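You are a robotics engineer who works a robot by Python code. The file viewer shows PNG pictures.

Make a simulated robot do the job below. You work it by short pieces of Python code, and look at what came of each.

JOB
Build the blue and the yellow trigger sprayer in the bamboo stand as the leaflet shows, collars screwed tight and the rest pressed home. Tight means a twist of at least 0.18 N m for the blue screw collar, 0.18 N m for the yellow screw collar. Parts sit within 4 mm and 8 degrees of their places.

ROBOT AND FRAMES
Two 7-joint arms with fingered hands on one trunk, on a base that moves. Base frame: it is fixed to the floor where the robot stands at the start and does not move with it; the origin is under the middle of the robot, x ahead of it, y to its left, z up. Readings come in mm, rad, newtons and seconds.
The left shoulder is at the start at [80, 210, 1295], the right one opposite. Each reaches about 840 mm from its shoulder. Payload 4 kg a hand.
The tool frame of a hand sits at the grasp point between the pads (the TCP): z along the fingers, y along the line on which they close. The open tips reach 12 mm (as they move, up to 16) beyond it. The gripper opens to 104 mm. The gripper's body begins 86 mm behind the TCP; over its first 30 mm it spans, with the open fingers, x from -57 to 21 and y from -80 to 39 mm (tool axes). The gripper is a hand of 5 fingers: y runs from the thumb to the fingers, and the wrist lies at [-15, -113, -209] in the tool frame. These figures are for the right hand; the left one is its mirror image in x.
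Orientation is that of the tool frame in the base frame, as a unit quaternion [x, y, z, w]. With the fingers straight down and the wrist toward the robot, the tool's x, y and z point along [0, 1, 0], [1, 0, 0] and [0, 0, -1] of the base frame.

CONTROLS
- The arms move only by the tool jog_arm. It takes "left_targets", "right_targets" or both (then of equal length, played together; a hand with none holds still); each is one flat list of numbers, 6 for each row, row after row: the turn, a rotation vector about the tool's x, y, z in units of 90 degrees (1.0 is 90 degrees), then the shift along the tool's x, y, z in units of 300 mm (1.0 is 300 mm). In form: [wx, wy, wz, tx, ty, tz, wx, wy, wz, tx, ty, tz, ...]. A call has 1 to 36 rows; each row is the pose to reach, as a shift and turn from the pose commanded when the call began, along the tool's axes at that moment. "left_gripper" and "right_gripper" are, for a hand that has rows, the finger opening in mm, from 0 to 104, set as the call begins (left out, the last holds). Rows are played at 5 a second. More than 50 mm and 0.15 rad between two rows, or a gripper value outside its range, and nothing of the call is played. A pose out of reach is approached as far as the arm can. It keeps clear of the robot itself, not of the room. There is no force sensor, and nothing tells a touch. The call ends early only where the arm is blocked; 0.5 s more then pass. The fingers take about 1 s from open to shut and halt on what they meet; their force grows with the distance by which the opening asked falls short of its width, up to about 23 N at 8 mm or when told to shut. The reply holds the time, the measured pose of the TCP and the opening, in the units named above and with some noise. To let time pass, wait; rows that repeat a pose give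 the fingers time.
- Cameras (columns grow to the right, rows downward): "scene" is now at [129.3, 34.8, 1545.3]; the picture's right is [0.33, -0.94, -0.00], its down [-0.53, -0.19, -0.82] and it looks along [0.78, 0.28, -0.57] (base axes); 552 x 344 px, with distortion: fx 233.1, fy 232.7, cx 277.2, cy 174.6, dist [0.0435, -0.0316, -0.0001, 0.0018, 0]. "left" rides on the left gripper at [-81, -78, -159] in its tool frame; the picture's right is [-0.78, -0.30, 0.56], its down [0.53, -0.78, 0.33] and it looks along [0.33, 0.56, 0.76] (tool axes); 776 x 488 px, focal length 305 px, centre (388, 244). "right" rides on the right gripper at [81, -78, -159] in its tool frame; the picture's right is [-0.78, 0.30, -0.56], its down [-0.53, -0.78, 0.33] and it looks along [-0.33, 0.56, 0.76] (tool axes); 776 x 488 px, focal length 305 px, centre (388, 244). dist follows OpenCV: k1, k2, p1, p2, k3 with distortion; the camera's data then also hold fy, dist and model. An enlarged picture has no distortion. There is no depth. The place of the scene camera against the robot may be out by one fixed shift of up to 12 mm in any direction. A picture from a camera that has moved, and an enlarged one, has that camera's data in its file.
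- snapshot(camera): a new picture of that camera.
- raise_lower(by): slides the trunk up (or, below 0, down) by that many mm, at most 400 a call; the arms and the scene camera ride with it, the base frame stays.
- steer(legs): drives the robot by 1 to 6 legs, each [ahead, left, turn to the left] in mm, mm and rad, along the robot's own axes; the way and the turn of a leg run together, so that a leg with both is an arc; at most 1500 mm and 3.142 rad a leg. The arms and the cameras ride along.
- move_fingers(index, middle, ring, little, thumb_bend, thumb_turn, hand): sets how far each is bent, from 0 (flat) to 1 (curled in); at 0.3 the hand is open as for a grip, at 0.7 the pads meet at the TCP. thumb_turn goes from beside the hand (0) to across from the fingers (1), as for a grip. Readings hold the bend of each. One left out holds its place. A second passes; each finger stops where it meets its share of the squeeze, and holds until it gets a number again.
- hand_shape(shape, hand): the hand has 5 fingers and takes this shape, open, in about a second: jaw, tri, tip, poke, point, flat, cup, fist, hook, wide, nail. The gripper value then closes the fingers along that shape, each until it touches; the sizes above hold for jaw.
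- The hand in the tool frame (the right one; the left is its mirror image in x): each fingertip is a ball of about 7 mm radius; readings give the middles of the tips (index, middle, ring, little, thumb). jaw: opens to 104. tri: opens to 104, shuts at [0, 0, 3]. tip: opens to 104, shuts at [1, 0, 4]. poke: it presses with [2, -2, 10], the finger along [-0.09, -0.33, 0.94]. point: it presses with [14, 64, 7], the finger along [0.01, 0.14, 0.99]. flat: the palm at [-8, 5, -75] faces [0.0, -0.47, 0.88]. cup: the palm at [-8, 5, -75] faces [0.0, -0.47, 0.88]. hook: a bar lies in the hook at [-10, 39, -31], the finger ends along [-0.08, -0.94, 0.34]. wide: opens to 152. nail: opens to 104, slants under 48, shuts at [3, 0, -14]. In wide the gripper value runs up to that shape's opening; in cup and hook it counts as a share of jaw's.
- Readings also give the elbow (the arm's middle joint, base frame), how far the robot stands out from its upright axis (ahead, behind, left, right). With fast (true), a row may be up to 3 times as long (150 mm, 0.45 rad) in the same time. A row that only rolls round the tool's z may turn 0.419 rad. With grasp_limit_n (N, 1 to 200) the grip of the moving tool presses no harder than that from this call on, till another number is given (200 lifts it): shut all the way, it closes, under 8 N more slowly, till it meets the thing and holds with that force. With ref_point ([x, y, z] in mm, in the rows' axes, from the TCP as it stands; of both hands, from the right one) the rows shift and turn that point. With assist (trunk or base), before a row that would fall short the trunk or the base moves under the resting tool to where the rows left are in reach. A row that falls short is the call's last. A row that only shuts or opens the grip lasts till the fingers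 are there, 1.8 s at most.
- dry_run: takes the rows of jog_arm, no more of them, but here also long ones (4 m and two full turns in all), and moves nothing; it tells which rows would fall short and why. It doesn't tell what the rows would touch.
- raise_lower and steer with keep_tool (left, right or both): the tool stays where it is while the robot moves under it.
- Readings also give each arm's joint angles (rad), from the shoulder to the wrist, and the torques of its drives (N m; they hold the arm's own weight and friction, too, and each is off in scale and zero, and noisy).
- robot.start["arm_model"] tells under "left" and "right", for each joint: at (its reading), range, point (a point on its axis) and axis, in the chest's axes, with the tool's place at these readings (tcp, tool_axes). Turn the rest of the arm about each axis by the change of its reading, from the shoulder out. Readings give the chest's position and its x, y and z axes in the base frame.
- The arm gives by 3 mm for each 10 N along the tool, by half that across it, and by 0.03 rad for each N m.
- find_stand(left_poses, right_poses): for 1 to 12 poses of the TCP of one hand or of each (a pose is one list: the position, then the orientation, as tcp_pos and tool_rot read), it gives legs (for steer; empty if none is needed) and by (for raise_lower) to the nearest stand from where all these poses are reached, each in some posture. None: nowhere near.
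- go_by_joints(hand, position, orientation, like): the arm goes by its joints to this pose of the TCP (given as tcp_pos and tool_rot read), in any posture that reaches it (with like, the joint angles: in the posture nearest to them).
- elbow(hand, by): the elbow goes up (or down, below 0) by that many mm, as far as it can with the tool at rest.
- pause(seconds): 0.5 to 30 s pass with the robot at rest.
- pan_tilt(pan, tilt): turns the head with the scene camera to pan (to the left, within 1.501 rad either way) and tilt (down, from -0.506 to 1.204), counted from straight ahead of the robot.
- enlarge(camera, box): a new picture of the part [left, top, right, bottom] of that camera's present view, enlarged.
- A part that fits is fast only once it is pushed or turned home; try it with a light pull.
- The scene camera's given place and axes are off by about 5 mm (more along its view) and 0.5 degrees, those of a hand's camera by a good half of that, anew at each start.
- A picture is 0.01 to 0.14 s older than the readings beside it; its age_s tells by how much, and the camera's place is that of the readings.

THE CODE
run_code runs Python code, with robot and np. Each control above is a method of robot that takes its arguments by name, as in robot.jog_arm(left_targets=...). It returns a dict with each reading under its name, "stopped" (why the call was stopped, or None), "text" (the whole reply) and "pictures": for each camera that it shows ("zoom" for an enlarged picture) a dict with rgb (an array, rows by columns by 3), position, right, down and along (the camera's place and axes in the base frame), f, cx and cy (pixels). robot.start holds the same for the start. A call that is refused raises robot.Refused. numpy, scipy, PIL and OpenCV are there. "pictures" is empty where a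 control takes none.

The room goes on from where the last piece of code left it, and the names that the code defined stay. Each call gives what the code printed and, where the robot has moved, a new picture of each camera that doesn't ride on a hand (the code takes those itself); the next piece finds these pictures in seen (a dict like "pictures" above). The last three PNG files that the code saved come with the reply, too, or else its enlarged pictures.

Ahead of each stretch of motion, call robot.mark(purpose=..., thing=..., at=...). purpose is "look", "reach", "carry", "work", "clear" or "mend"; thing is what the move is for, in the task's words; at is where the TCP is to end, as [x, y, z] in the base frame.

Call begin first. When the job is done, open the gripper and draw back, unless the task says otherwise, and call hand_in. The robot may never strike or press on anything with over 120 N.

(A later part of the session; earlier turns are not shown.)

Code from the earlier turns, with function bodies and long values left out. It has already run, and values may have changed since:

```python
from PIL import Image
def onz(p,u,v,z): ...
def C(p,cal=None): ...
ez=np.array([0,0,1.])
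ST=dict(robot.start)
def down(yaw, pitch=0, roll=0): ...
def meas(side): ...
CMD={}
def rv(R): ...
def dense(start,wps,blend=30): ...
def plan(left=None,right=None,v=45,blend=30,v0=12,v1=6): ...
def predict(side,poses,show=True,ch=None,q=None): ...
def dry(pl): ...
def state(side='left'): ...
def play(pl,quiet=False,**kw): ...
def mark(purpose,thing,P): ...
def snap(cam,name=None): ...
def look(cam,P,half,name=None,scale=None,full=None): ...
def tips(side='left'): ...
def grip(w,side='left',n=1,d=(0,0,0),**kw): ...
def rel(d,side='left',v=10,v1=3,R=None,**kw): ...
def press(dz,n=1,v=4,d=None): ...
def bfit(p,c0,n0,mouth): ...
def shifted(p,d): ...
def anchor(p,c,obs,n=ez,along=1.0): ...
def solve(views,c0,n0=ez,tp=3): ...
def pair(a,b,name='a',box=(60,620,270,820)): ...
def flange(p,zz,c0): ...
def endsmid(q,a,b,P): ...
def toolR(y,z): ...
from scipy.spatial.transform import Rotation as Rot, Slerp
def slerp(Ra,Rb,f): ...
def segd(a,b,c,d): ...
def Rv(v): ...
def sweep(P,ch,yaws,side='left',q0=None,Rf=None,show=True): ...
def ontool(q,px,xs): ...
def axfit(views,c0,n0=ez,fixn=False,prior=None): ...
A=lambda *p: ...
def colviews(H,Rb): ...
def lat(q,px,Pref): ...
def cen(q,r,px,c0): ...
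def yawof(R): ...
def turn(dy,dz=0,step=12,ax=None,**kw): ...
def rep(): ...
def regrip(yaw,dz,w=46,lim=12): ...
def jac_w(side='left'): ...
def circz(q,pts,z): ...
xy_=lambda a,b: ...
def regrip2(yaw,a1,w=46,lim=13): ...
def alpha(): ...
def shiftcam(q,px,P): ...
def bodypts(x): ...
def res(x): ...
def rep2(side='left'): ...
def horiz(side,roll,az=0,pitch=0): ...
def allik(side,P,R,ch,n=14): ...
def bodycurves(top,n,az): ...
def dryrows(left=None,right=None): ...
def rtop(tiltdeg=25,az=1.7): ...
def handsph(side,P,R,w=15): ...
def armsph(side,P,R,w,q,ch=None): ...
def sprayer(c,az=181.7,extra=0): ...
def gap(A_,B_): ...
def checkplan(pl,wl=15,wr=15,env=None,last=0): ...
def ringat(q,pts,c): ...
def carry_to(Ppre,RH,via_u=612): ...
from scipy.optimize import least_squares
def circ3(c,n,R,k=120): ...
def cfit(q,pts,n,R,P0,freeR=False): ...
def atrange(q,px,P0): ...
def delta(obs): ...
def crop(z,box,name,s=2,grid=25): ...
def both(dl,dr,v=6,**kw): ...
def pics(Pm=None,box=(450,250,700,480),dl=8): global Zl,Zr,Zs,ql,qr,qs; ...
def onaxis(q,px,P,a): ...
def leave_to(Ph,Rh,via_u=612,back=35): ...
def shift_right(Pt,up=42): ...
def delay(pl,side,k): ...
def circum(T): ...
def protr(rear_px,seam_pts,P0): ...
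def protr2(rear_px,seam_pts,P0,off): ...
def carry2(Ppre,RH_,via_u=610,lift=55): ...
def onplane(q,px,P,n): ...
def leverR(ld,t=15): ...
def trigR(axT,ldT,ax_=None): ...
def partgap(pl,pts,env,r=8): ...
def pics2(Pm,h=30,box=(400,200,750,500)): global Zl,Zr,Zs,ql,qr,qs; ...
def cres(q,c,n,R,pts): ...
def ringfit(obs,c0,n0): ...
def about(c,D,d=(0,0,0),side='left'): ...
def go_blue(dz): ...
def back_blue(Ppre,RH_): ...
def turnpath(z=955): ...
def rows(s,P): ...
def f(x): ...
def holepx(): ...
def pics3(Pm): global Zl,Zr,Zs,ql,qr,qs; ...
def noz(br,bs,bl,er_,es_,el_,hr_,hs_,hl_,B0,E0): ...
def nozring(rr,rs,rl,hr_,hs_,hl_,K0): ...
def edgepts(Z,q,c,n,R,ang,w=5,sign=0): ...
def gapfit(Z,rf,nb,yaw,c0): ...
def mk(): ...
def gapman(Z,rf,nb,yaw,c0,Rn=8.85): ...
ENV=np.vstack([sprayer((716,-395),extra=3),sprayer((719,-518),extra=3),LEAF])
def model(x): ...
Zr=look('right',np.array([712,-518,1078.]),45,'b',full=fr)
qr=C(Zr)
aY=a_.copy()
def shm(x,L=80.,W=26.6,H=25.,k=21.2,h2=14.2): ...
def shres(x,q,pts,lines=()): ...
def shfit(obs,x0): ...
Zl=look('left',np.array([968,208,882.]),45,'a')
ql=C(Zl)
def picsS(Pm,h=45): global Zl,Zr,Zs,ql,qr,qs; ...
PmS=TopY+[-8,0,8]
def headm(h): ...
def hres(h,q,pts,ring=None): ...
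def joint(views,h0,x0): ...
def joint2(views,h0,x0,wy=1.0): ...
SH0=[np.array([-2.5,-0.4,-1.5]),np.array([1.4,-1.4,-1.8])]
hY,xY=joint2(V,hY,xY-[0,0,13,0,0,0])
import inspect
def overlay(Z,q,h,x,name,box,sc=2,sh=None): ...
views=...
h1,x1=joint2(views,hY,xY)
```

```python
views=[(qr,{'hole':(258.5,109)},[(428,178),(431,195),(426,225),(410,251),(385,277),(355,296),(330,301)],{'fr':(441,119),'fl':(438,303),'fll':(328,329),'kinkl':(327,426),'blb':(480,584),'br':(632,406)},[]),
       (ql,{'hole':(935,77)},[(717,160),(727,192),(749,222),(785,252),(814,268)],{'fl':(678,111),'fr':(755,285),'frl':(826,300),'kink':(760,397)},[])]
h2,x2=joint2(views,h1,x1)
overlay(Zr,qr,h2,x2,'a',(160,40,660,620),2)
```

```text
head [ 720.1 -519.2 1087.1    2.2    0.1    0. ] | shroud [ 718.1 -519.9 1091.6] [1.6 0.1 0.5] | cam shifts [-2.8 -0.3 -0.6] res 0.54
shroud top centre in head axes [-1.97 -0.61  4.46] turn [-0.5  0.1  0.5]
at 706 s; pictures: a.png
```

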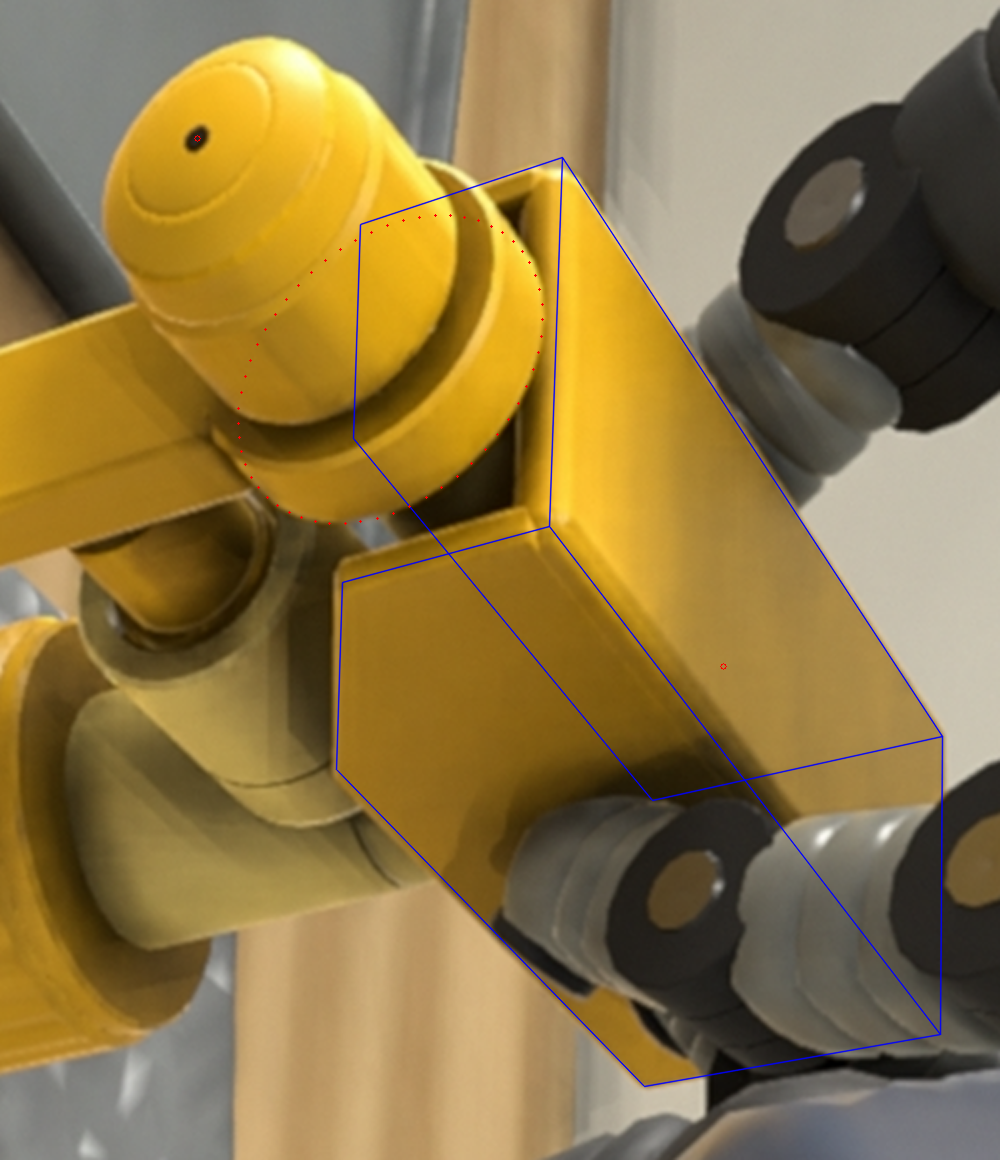

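```python
mark('work','yellow shroud',meas('left')[0]+[0,0,-4])
rel([0.8,0.3,-6.5],v=2.5,v1=1.5,quiet=True);rep2()
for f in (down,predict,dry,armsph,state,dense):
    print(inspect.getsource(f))
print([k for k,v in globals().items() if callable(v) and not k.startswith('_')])
print(np.round(ST['left_joint angles'],2),[j['range'] for j in robot.start['arm_model']['left']['joints']] if 'joints' in robot.start['arm_model']['left'] else robot.start['arm_model']['left'].keys())
```

```text
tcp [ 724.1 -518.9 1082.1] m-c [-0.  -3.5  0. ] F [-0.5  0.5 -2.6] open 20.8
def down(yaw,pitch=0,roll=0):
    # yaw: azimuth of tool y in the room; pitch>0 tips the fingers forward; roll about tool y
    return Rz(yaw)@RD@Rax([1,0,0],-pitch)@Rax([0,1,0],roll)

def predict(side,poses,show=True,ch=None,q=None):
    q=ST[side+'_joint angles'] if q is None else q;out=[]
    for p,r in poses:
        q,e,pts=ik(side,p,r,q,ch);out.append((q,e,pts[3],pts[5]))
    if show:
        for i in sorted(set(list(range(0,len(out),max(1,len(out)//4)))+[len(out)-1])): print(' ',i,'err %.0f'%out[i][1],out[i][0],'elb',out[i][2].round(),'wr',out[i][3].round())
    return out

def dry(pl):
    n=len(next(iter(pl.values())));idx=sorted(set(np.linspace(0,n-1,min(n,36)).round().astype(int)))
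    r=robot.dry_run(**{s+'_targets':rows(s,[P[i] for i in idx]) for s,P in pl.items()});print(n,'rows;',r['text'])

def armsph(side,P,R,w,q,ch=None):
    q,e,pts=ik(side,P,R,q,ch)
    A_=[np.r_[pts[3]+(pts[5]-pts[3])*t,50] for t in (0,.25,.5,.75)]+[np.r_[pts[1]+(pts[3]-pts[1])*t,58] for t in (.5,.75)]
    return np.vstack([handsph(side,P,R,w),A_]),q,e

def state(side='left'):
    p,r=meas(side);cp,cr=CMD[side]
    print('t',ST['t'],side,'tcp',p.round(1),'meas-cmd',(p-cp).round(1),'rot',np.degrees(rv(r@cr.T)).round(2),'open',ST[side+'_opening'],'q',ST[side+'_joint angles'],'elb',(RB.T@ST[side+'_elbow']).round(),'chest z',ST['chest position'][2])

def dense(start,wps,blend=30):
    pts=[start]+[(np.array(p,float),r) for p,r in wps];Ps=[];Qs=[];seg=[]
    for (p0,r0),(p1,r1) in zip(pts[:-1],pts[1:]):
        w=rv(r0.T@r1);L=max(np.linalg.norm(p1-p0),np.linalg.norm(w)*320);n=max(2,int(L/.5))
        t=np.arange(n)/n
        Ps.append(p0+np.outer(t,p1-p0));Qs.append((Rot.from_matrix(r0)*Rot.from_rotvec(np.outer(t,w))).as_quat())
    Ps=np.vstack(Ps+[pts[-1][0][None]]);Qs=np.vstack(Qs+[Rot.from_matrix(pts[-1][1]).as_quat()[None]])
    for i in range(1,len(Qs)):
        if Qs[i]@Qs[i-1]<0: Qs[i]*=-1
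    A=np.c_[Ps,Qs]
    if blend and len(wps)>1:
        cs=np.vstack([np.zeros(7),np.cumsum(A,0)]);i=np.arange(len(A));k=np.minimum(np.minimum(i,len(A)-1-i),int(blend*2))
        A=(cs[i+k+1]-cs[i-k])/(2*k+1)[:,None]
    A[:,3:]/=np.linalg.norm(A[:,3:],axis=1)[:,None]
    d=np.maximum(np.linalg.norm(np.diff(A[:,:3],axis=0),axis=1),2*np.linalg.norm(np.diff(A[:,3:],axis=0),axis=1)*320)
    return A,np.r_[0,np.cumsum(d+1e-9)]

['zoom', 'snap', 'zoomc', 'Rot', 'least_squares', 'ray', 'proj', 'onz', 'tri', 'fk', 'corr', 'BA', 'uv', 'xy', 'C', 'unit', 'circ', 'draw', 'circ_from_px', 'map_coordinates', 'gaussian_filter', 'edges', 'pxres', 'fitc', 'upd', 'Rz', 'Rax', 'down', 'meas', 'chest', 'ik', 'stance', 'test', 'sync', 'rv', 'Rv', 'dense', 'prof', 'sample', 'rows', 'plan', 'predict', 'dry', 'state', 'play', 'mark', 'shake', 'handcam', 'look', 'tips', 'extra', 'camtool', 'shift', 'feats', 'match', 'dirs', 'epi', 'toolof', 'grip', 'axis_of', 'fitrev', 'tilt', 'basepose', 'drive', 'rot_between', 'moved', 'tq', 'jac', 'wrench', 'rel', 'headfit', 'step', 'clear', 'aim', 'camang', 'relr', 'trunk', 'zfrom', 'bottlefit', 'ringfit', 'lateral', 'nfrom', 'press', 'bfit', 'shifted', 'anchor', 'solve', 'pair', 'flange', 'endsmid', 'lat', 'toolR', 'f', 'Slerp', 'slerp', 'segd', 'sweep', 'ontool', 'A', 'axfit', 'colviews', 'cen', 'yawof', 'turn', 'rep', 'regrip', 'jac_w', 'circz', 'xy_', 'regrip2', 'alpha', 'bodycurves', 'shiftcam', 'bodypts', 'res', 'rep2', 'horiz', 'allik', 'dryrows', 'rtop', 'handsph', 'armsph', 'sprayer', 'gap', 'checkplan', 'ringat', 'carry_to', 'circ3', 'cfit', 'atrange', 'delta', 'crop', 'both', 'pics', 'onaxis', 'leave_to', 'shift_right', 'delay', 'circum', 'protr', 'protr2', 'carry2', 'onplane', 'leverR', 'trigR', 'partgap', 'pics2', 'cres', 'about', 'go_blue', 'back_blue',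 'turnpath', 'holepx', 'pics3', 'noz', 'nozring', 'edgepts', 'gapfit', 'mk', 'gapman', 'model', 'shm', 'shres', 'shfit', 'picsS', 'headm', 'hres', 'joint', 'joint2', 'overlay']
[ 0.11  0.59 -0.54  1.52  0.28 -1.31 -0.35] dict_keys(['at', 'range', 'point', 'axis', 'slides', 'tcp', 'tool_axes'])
at 707 s; pictures: scene
```

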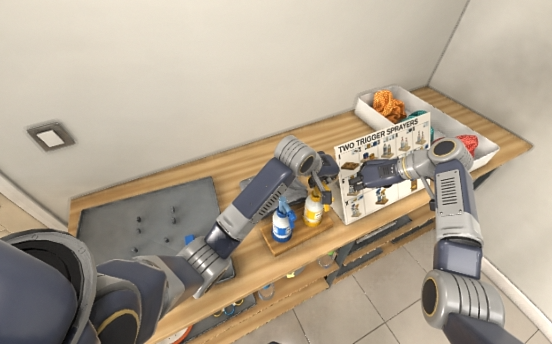

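```python
print(robot.start['arm_model']['left']['range'])
Zs=look('scene',np.array([810,-100,880]),60,'a')
```

```text
[[-1.8675, 1.8675], [-1.15192, 2.16421], [-2.56563, 2.56563], [0.03491, 2.56563], [-2.86234, 2.86234], [-2.00713, 2.00713], [-3.00197, 3.00197]]
at 707 s; pictures: a.png
```

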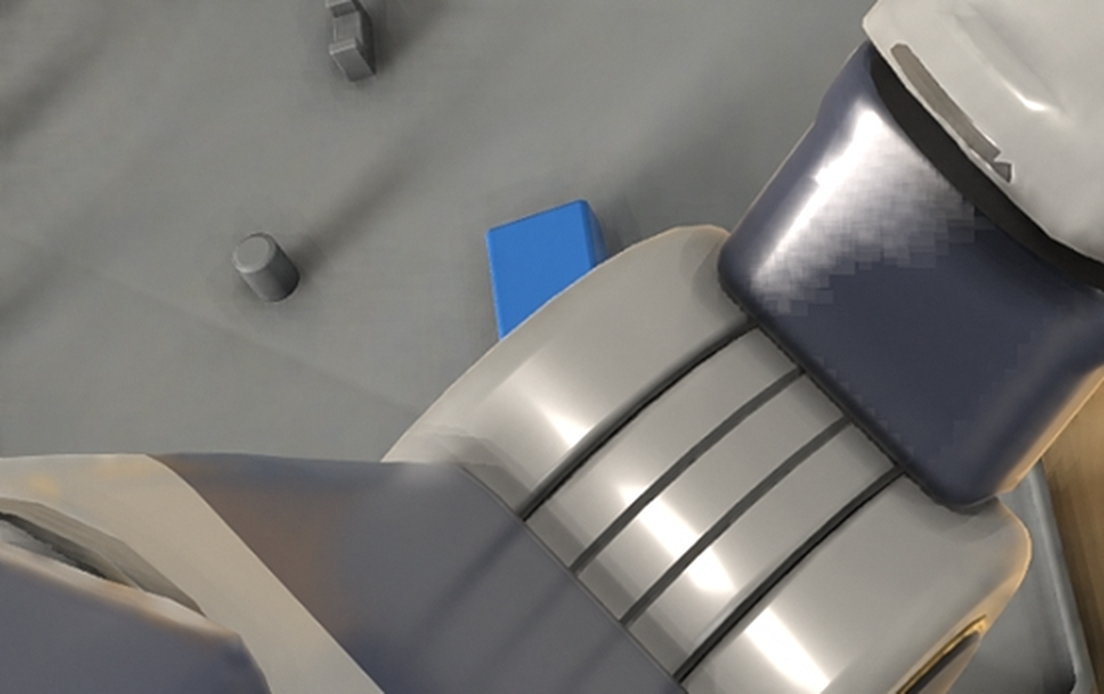

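```python
q=C(Zs);print(onz(q,486,232,891.5).round(1),onz(q,584,200,891.5).round(1))
p0,R0=CMD['left']
Pp=np.array([807,-100,886.])
TopB=np.array([716,-395,1085.])
def seq(wps,start=None,q0=None):
    old=CMD['left']
    if start is not None: CMD['left']=start
    pl=plan(left=wps,v=45);CMD['left']=old
    out=predict('left',pl['left'],q=q0);print('max err',max(o[1] for o in out).round(1),len(out),'rows');return pl,out
print('A out')
WA=[(p0+ez*45,R0),(np.array([735,-400,1150.]),down(-70)),(np.array([790,-200,1090.]),down(0)),(Pp+ez*90,down(70)),(Pp+ez*45,down(84)),(Pp,down(84))]
plA,oA=seq(WA)
print('A back')
_,oA2=seq([(Pp+ez*60,down(84)),(np.array([790,-180,1090.]),down(10)),(np.array([735,-330,1150.]),down(-65)),(TopB+ez*45,down(-89)),(TopB,down(-89))],(Pp,down(84)),oA[-1][0])
print('B out')
WB=[(p0+ez*45,R0),(np.array([735,-400,1150.]),down(-90)),(np.array([790,-200,1090.]),down(-96)),(Pp+ez*45,down(-96)),(Pp,down(-96))]
plB,oB=seq(WB)
print('B back')
_,oB2=seq([(Pp+ez*60,down(-96)),(np.array([790,-180,1090.]),down(-20)),(np.array([735,-330,1150.]),down(60)),(TopB+ez*45,down(91)),(TopB,down(91))],(Pp,down(-96)),oB[-1][0])
```

```text
[845.8 -92.2 891.5] [ 843.4 -119.1  891.5]
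A out
  0 err 0 [ 0.11  0.61 -0.53  1.53  0.29 -1.34 -0.34] elb [ 612. -151. 1142.] wr [ 681. -399. 1298.]
  6 err 0 [ 0.33  0.43 -0.34  1.98  0.24 -1.73 -0.04] elb [ 582. -101. 1117.] wr [ 695. -258. 1347.]
  12 err 0 [ 0.43  0.12 -0.27  2.15 -0.25 -1.68  0.38] elb [ 501.  -61. 1098.] wr [ 674. -192. 1306.]
  18 err 0 [ 0.44  0.06 -0.24  1.92 -0.61 -1.74  1.11] elb [ 481.  -55. 1097.] wr [ 704. -204. 1234.]
  24 err 0 [ 0.44  0.18 -0.16  1.42 -0.59 -1.82  1.86] elb [ 516.  -69. 1099.] wr [ 779. -211. 1129.]
  26 err 0 [ 0.44  0.18 -0.15  1.31 -0.57 -1.74  1.93] elb [ 516.  -69. 1099.] wr [ 780. -211. 1095.]
max err 0.3 27 rows
A back
  0 err 0 [ 0.44  0.18 -0.15  1.35 -0.58 -1.77  1.91] elb [ 516.  -69. 1099.] wr [ 780. -211. 1107.]
  6 err 0 [ 0.43  0.09 -0.25  1.85 -0.64 -1.8   1.28] elb [ 490.  -58. 1097.] wr [ 715. -214. 1221.]
  12 err 0 [ 0.45  0.1  -0.26  2.17 -0.34 -1.72  0.49] elb [ 494.  -59. 1097.] wr [ 670. -185. 1306.]
  18 err 0 [ 0.43  0.29 -0.29  2.15  0.18 -1.78 -0.05] elb [ 547.  -77. 1105.] wr [ 681. -200. 1344.]
  24 err 0 [ 0.35  0.47 -0.37  1.81  0.58 -1.69 -0.5 ] elb [ 593. -104. 1122.] wr [ 729. -280. 1323.]
  26 err 0 [ 0.36  0.4  -0.38  1.78  0.56 -1.61 -0.56] elb [ 576.  -95. 1114.] wr [ 729. -281. 1294.]
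max err 0.4 27 rows
B out
  0 err 0 [ 0.11  0.61 -0.53  1.53  0.29 -1.34 -0.34] elb [ 612. -151. 1142.] wr [ 681. -399. 1298.]
  4 err 0 [ 0.34  0.6  -0.36  1.75  0.63 -1.74 -0.48] elb [ 625. -121. 1140.] wr [ 745. -292. 1356.]
  8 err 0 [ 0.75  0.42 -0.22  1.81  0.8  -1.96 -1.01] elb [ 586.  -59. 1116.] wr [ 804. -128. 1311.]
  12 err 0 [ 1.03  0.27 -0.15  1.51  0.7  -1.85 -1.61] elb [ 541.  -42. 1103.] wr [ 829.  -16. 1183.]
  16 err 0 [ 1.08  0.26 -0.13  1.22  0.65 -1.66 -1.85] elb [ 538.  -40. 1103.] wr [ 834.   11. 1095.]
max err 0.3 17 rows
B back
  0 err 0 [ 1.08  0.26 -0.13  1.26  0.66 -1.69 -1.83] elb [ 537.  -40. 1103.] wr [ 834.   11. 1107.]
  7 err 0 [ 0.97  0.05 -0.13  1.93  0.54 -1.59 -0.88] elb [ 476.  -59. 1097.] wr [ 743.  -44. 1235.]
  14 err 0 [ 0.54  0.17 -0.49  2.16 -0.37 -1.81  0.6 ] elb [ 518.  -59. 1099.] wr [ 661. -210. 1316.]
  21 err 0 [-0.91  0.91  0.92  1.55 -1.5  -1.96  1.28] elb [ 439. -287. 1205.] wr [ 664. -415. 1357.]
  28 err 0 [-0.82  1.24  1.38  0.98 -1.72 -1.93  2.15] elb [ 453. -342. 1296.] wr [ 703. -509. 1294.]
max err 0.4 29 rows
at 707 s; pictures: none, as the robot has not moved
```

```python
ENV2=np.vstack([ENV]+[np.r_[np.array([720.,-519.5,1076])+aY*d,16][None] for d in np.arange(-30,31,10)])
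mark('clear','yellow shroud',p0+ez*45)
grip(46,'left',grasp_limit_n=20,quiet=True);rep2()
Zr=look('right',PmS,45,'c')
Ph=Pp+ez*50
WA=[(p0+ez*50,R0),(np.array([735,-400,1152.]),down(-70)),(np.array([790,-200,1090.]),down(0)),(Pp+ez*95,down(70)),(Ph,down(84))]
plA=plan(left=WA,v=45,v0=8,blend=22)
checkplan(plA,46,38,ENV2);dry(plA)
```

```text
tcp [ 725.  -518.1 1081.2] m-c [ 0.9 -2.7 -0.9] F [-0.1  0.4  0.2] open 46.1
arm-arm (49, 5, 8) row 0 of 27
left-env (4, 0, 191) row 0 of 27
right-env (999,) row 0 of 27
{'left': array([ 0.45,  0.18, -0.16,  1.48, -0.59, -1.87,  1.83]), 'right': array([ 0.04,  0.9 , -0.09,  0.8 ,  0.82, -1.55, -2.02])}
27 rows; every row is in reach
left fingertips at the last pose, as now bent (base frame): [[822.0, 45.0, 931.0], [805.0, 44.0, 931.0], [791.0, 8.0, 992.0], [780.0, 5.0, 997.0], [817.0, -16.0, 932.0]]
at 709 s; pictures: scene, c.png
```

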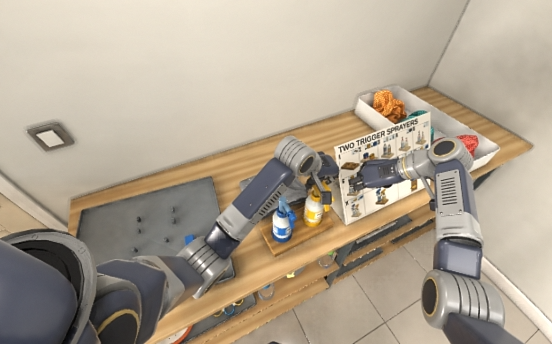

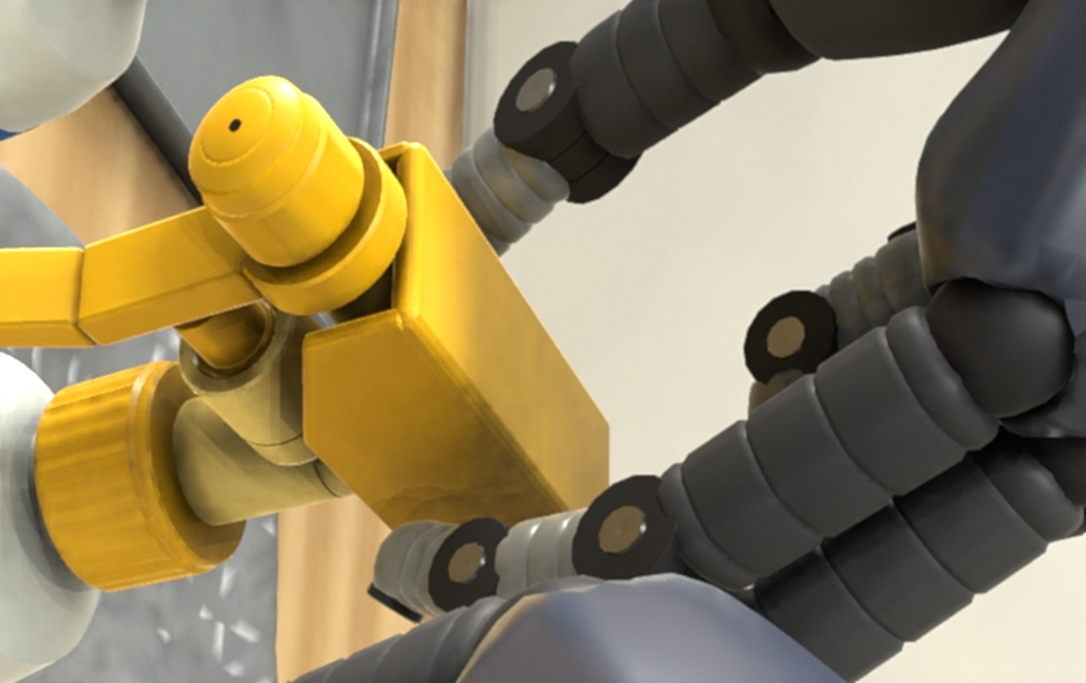

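```python
qs_=np.array(ST['left_joint angles']);g=[]
for P,R in plA['left']:
    S,qs_,e=armsph('left',P,R,46,qs_);g.append(gap(S,ENV2)[0])
print(g)
assert min(g[2:])>=4
mark('reach','blue shroud',Ph)
play(plA)
Zl=look('left',np.array([805,-100,885.]),60,'b');Zs=look('scene',np.array([805,-100,885.]),60,'a')
```

```text
[4, 12, 28, 35, 49, 57, 47, 42, 49, 67, 89, 114, 140, 167, 167, 159, 151, 146, 145, 149, 158, 159, 155, 146, 136, 131, 128]
t 715.3 left tcp [ 807.9 -101.9  936.3] meas-cmd [ 0.9 -1.9  0.3] rot [ 0.2  -0.26  0.11] open 46.1 q [0.407, 0.187, -0.122, 1.473, -0.604, -1.873, 1.84] elb [ 517.  -73. 1102.] chest z 1396.5
at 715 s; pictures: scene, b.png, a.png
```

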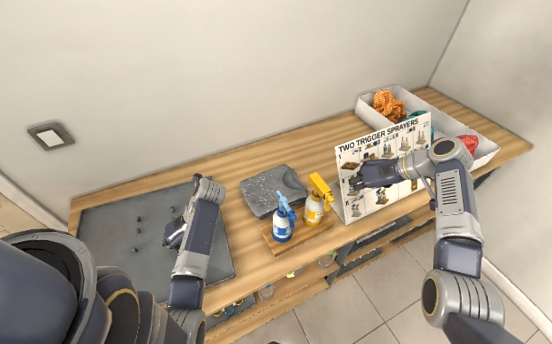

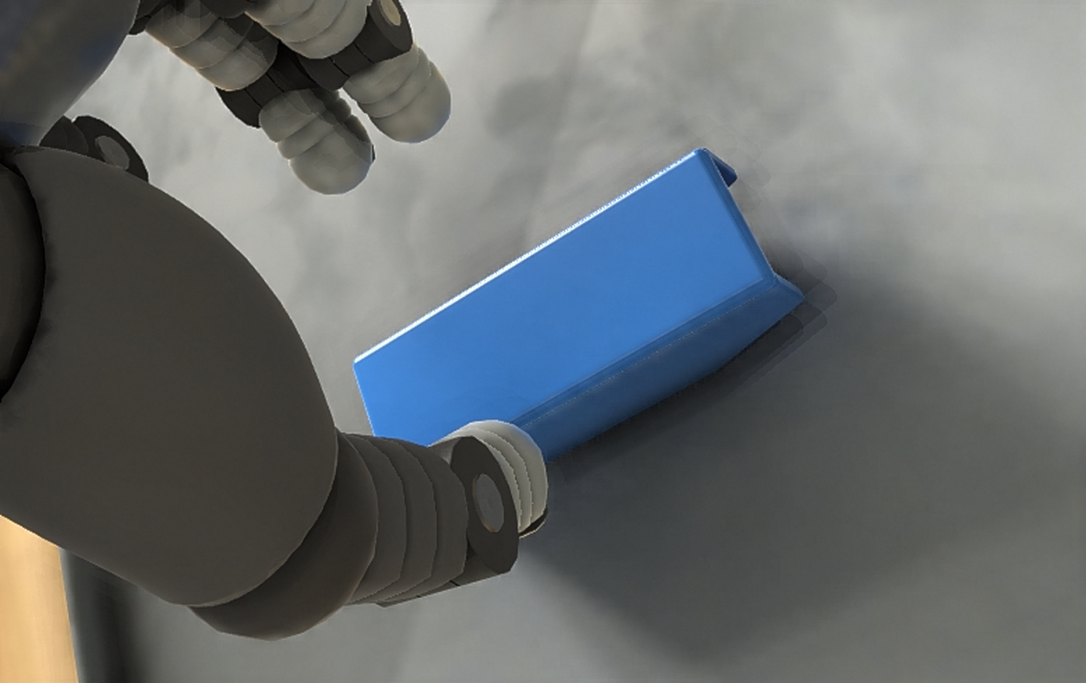

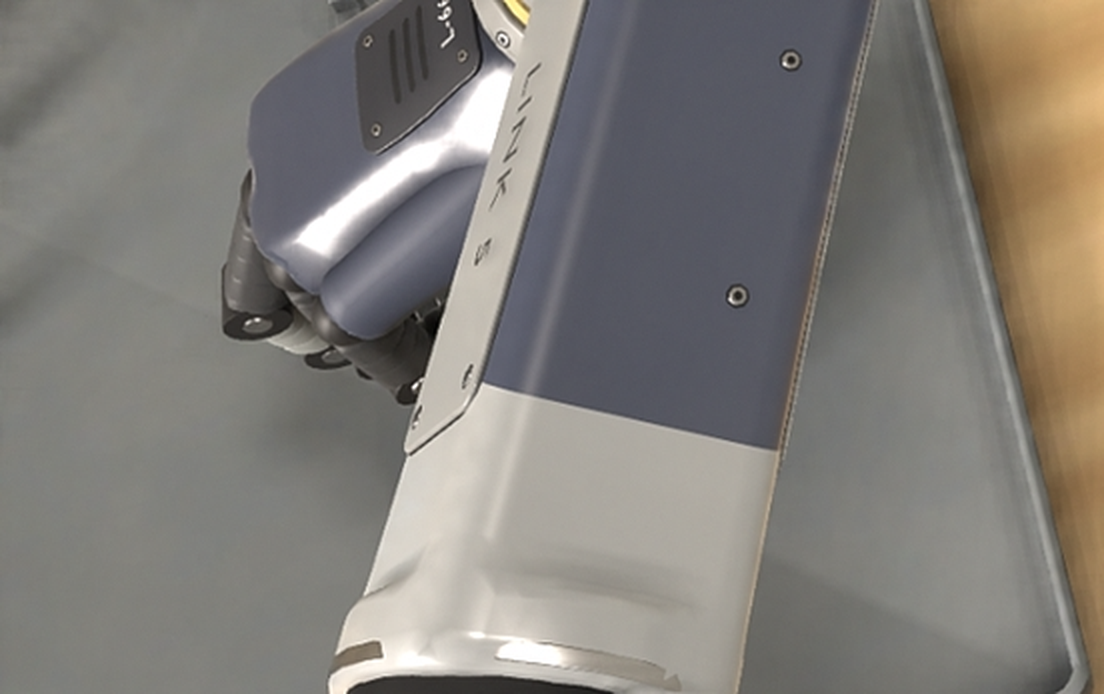

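```python
ql=C(Zl)
x0=np.r_[805,-100,891.5,Rot.from_euler('z',174,degrees=True).as_rotvec()]
xb=shfit([(ql,{'fl':(700,146),'fr':(774,278),'frl':(805,297),'bl':(351,360)},[(('kink','brb'),(560,459)),(('kink','brb'),(680,391)),(('bl','br'),(373,434)),(('fr','br'),(520,415))])],x0)
if isinstance(xb,tuple): xb=xb[0]
overlay(Zl,ql,hY,xb,'b',(300,100,900,550),2)
for k,px in {'fl':(700,146),'fr':(774,278),'bl':(351,360)}.items(): print(k,onz(ql,*px,891.5).round(1))
print(tips())
```

```text
top centre [ 809.  -100.   892.5] yaw,pitch,roll [174.5   0.9   3.2] res 0.61
fl [849.3 -90.1 891.5]
fr [ 847.3 -116.6  891.5]
bl [770.5 -82.9 891.5]
[[ 819.1   -72.97  931.85]
 [ 802.49  -70.25  932.69]
 [ 782.36 -107.02  992.87]
 [ 771.25 -106.3   999.32]
 [ 804.4  -131.58  932.88]]
at 715 s; pictures: b.png
```

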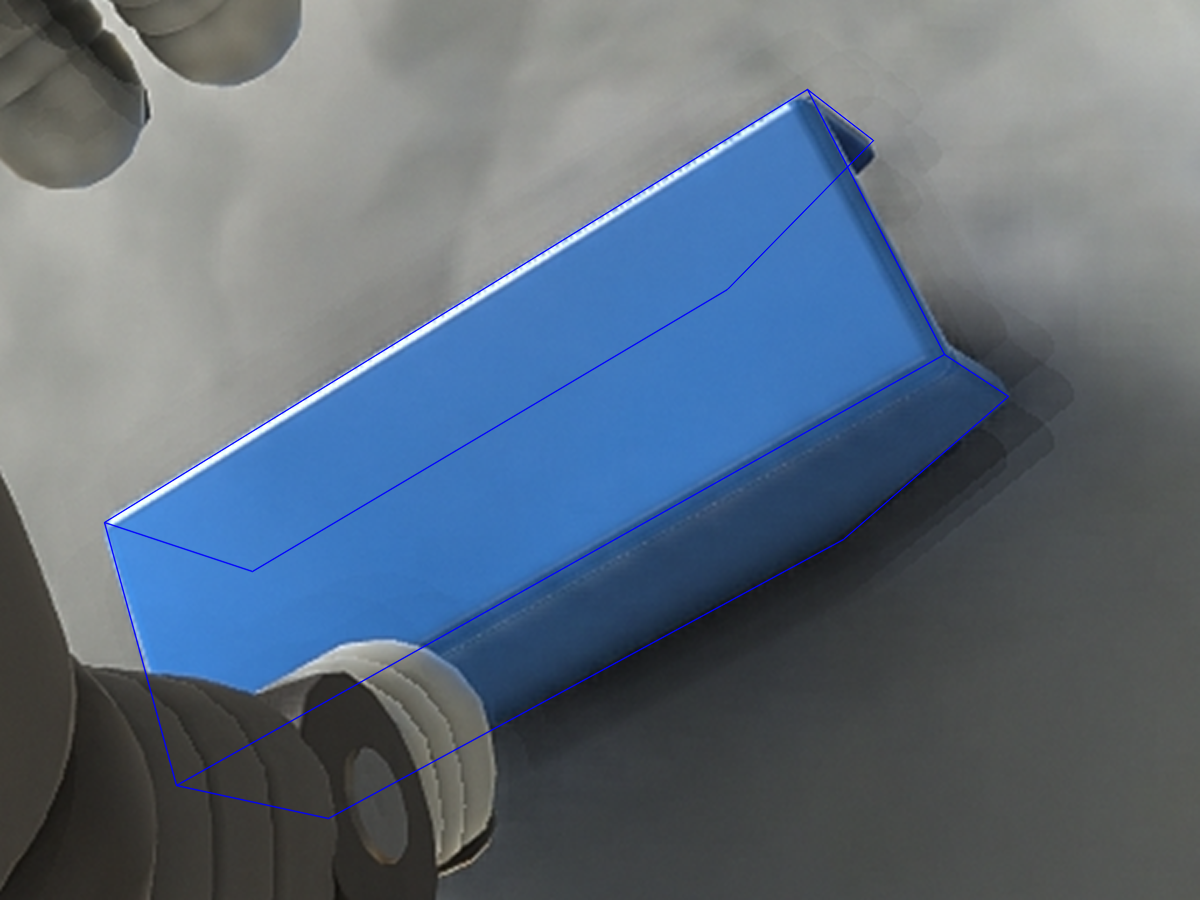

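```python
Rp=down(84.6)
Pt=np.array([809.2,-99.8,886.])+Rp[:,0]*5.3-Rp[:,1]*1.4
mc=meas('left')[0]-CMD['left'][0];mc[2]=0
Pc=Pt-mc*0.9
mark('reach','blue shroud',Pt)
play(plan(left=[(Pc+ez*25,Rp),(Pc,Rp)],v=14,v0=8,v1=4,blend=10));print(Pt.round(1))
Zl=look('left',np.array([805,-100,885.]),50,'b')
```

```text
t 716.6 left tcp [ 804.8 -101.4  886.1] meas-cmd [ 1.8 -2.4  0.1] rot [ 0.34 -0.04 -0.04] open 46.1 q [0.396, 0.169, -0.113, 1.33, -0.583, -1.747, 1.941] elb [ 512.  -70. 1099.] chest z 1396.5
[ 803.8 -100.7  886. ]
at 717 s; pictures: scene, b.png
```

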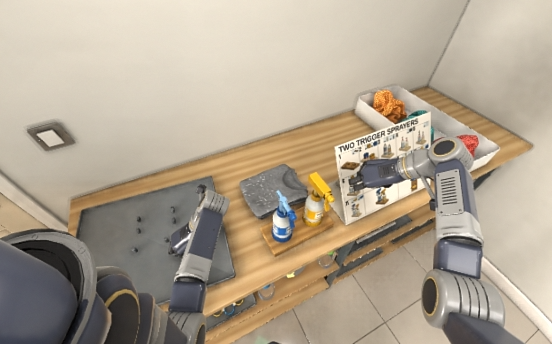

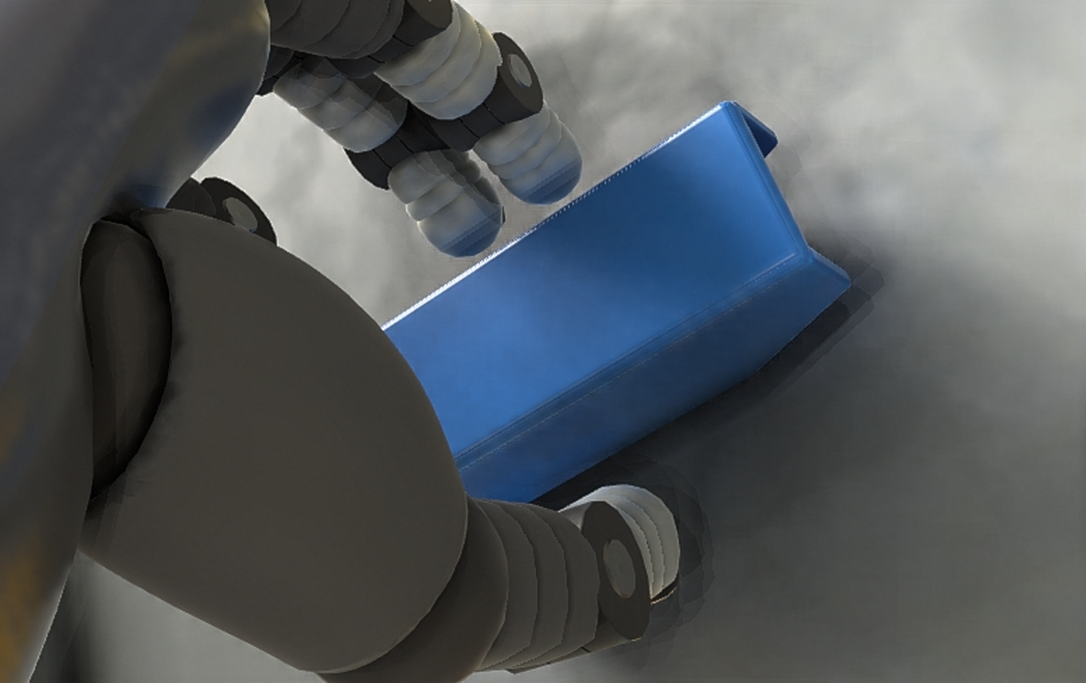

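```python
grip(0,'left',grasp_limit_n=20);print(tips().round(1))
Zl=look('left',np.array([805,-100,885.]),50,'b');ql=C(Zl)
```

```text
t 718.3 left tcp [ 804.8 -101.3  886. ] meas-cmd [ 1.8 -2.3  0. ] rot [ 0.34 -0.04 -0.04] open 21.6 q [0.396, 0.168, -0.113, 1.33, -0.583, -1.747, 1.943] elb [ 512.  -70. 1099.] chest z 1396.5
[[ 815.9  -84.4  882.5]
 [ 799.4  -83.3  881.8]
 [ 779.3 -104.9  946.5]
 [ 767.7 -106.2  952.2]
 [ 802.7 -120.5  883.5]]
at 718 s; pictures: scene, b.png
```

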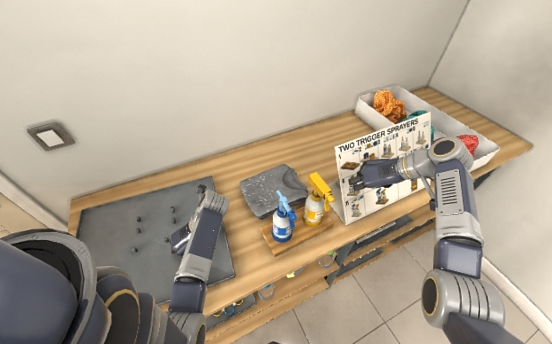

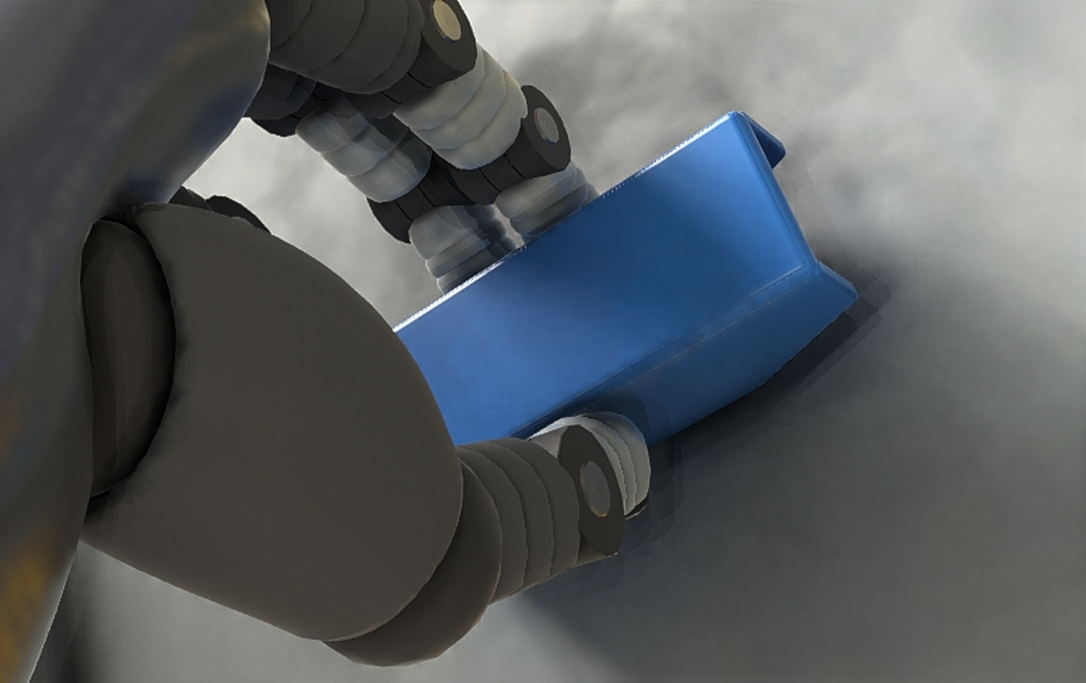

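```python
ZlP,qlP=Zl,ql
PmB=TopB+[-12,0,-4]
Zs=look('scene',PmB,30,None);qs=C(Zs);crop(Zs,(330,130,800,560),'a',2)
fr=snap('right');Image.fromarray(fr['rgb']).save('b.png')
Zr=look('right',PmB,45,'c',full=fr);qr=C(Zr)
print(qr['position'].round(),qr['along'].round(2),qs['position'].round())
```

```text
[ 504. -665. 1170.] [ 0.79  0.27 -0.55] [ 383. -217. 1625.]
at 718 s; pictures: a.png, b.png, c.png
```

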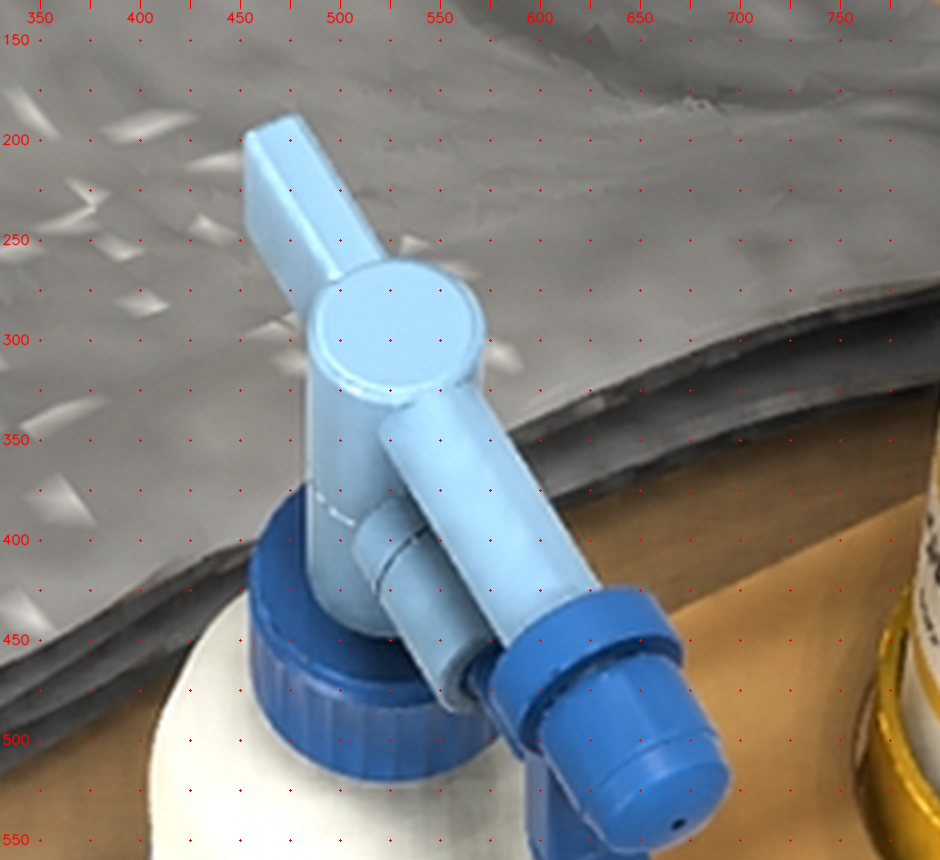

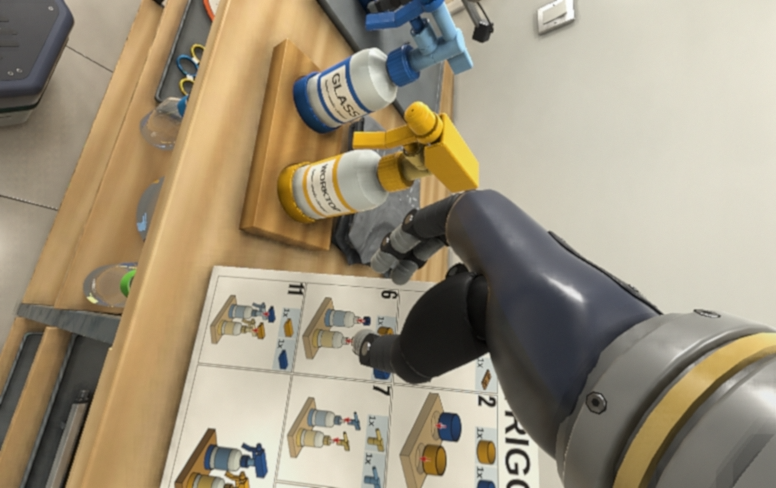

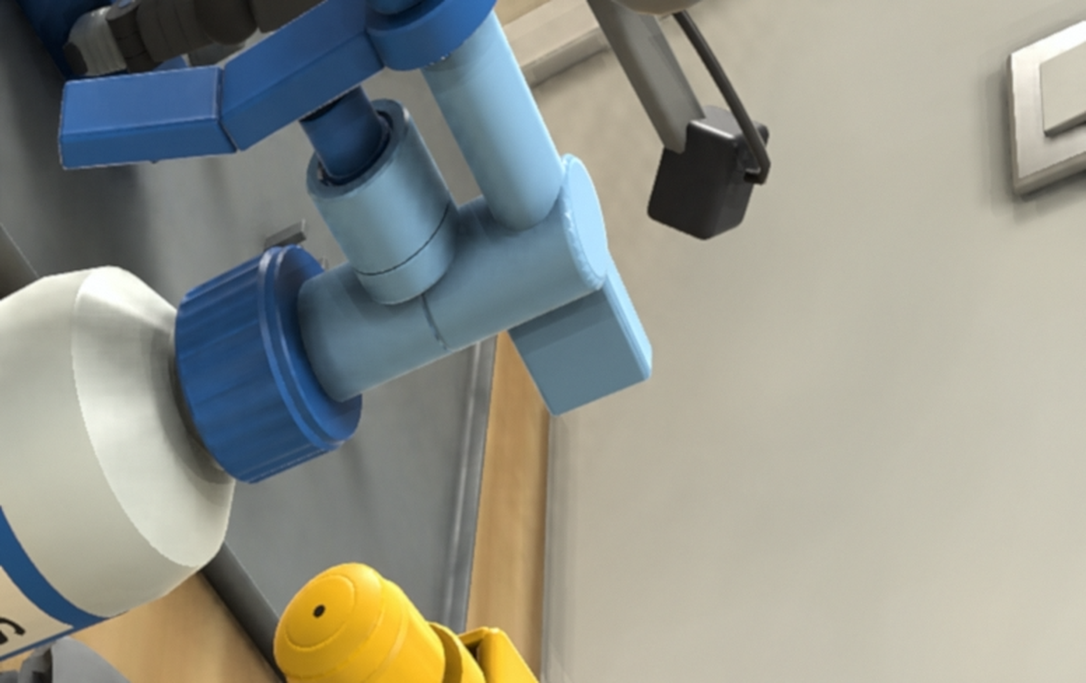

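```python
ZsB0,ZrB0,qsB0,qrB0=Zs,Zr,qs,qr
vr=(qr,{'top':(584,218),'finR':(652,376)},[(387,66),(410,69),(445,57),(475,33),(492,10)])
vs=(qs,{'top':(528,293),'hole':(669.5,542),'finL':(452,197),'finR':(478,187)},[])
def fh(y):
    q=dict(vs[0]);q['position']=q['position']+y[6:9]
    return np.r_[hres(y[:6],*vr),hres(y[:6],q,vs[1]),(y[6:9]-SH0[1])*0.3,y[4:6]*0.5]
s=least_squares(fh,np.r_[TopB,1,0,0,SH0[1]]);hB=s.x[:6];print(s.x.round(2),np.abs(s.fun).max())
xg=shfit([(qlP,{'fl':(735,108),'fr':(817,266),'frl':(858,295),'kink':(765,385)},[(('kink','brb'),(650,447)),(('fl','bl'),(392,330)),(('fr','br'),(530,430))])],xb)
p,R=meas('left');Rs=Rot.from_rotvec(xg[3:]).as_matrix()
offB=R.T@(xg[:3]-p);RsB=R.T@Rs;print('in tool',offB.round(1),RsB.round(3))
overlay(ZlP,qlP,hY,xg,'b',(350,50,900,520),2)
overlay(Zr,qr,hB,np.r_[hB[:3]+[-2,0,4],0,0,np.radians(hB[3])],'c',(250,0,800,520),2)
```

```text
[ 718.19 -396.44 1082.62    0.15    0.02    0.04    1.15   -0.83   -1.97] 0.40943885013273595
top centre [ 808.6 -101.7  891.9] yaw,pitch,roll [174.4   0.5   1.9] res 0.45
in tool [-3.9  0.1 -5.9] [[ 1.    0.    0.01]
 [ 0.   -1.    0.04]
 [ 0.01 -0.04 -1.  ]]
at 718 s; pictures: b.png, c.png
```

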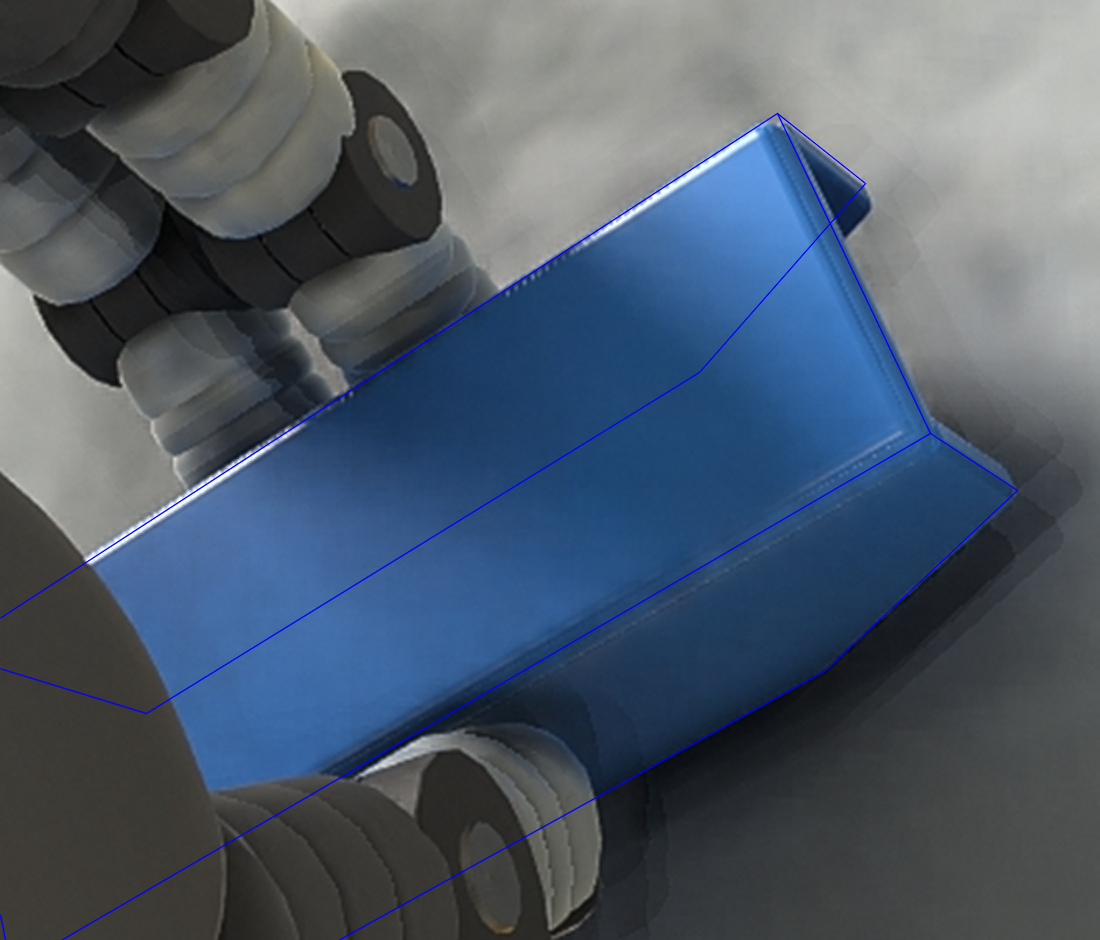

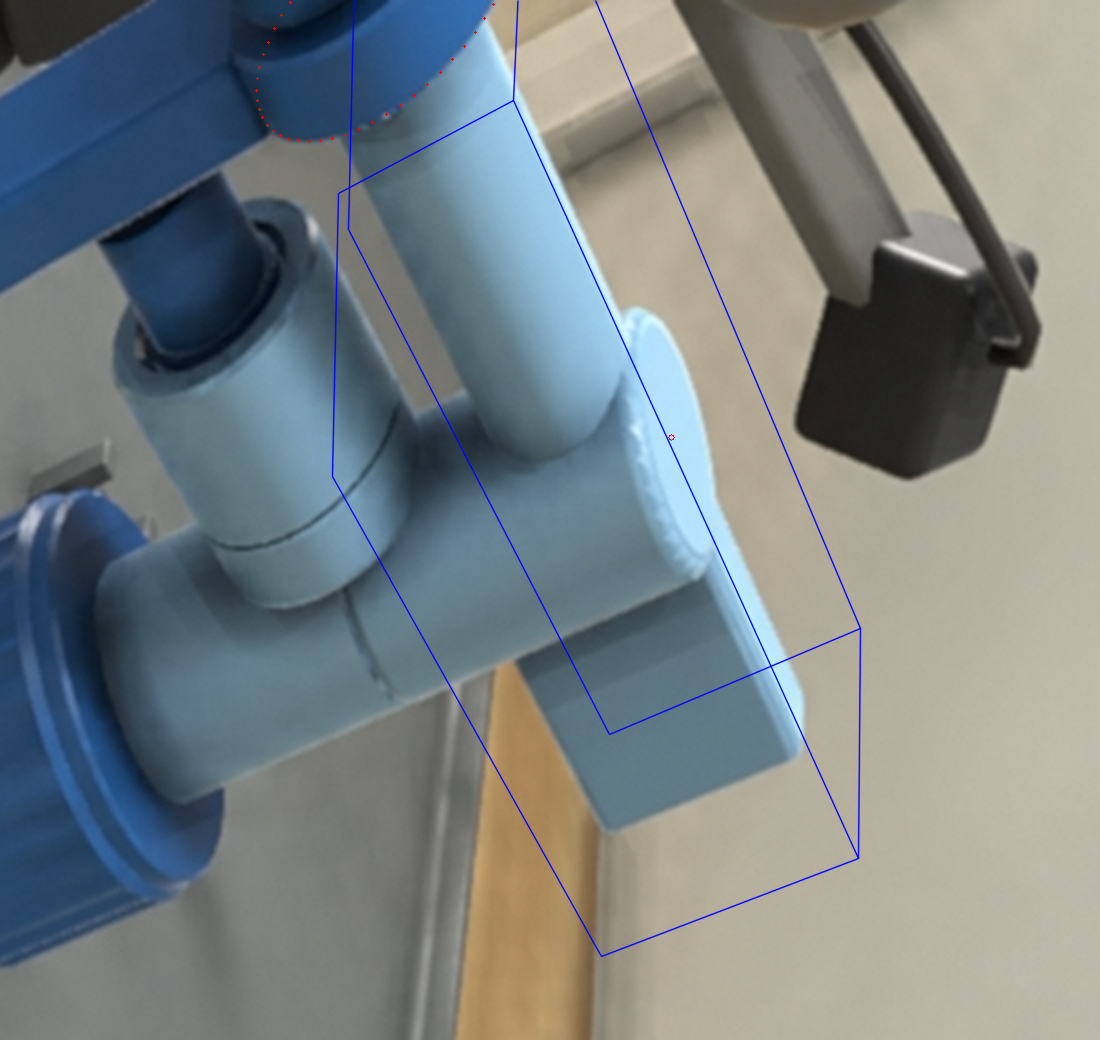

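```python
aB=headm(hB)['a'];lB=np.cross(ez,aB)
RB_s=down(-90+hB[3])
Pht=hB[:3]+aB*(-1.2)+ez*39-RB_s@offB-np.array([-2.4,-0.9,-0.7])
Phc=Pht-np.array([1.5,-3,-1.5])
pc,Rc=CMD['left']
W=[(pc+ez*60,Rc),(np.array([790,-180,1090.]),down(10)),(np.array([735,-320,1155.]),down(-65)),(Phc+ez*32,RB_s),(Phc,RB_s)]
pl=plan(left=W,v=42,v0=8,v1=4,blend=22)
pts=[(x,y,z) for x in (-40,-20,0,20,33) for y in (-8,8) for z in (0,12)]
print(partgap(pl,pts,ENV2,7));checkplan(pl,22,38,ENV2);dry(pl);print(Pht.round(1))
```

```text
[257. 257. 257. 254. 247. 235. 223. 211. 202. 193. 186. 176. 165. 151. 137. 124. 110.  98.  88.  80.  73.  69.  67.  59.  51.  46.  37.  21.  13.]
arm-arm (176, 7, 19) row 28 of 29
left-env (23, 0, 13) row 28 of 29
right-env (999,) row 0 of 29
{'left': array([ 0.31,  0.49, -0.31,  1.8 ,  0.59, -1.72, -0.53]), 'right': array([ 0.04,  0.91, -0.09,  0.79,  0.82, -1.55, -2.03])}
29 rows; every row is in reach
left fingertips at the last pose, as now bent (base frame): [[767.0, -307.0, 1112.0], [783.0, -304.0, 1112.0], [796.0, -277.0, 1177.0], [807.0, -274.0, 1182.0], [770.0, -269.0, 1113.0]]
[ 723.2 -395.5 1116.4]
at 718 s; pictures: scene
```

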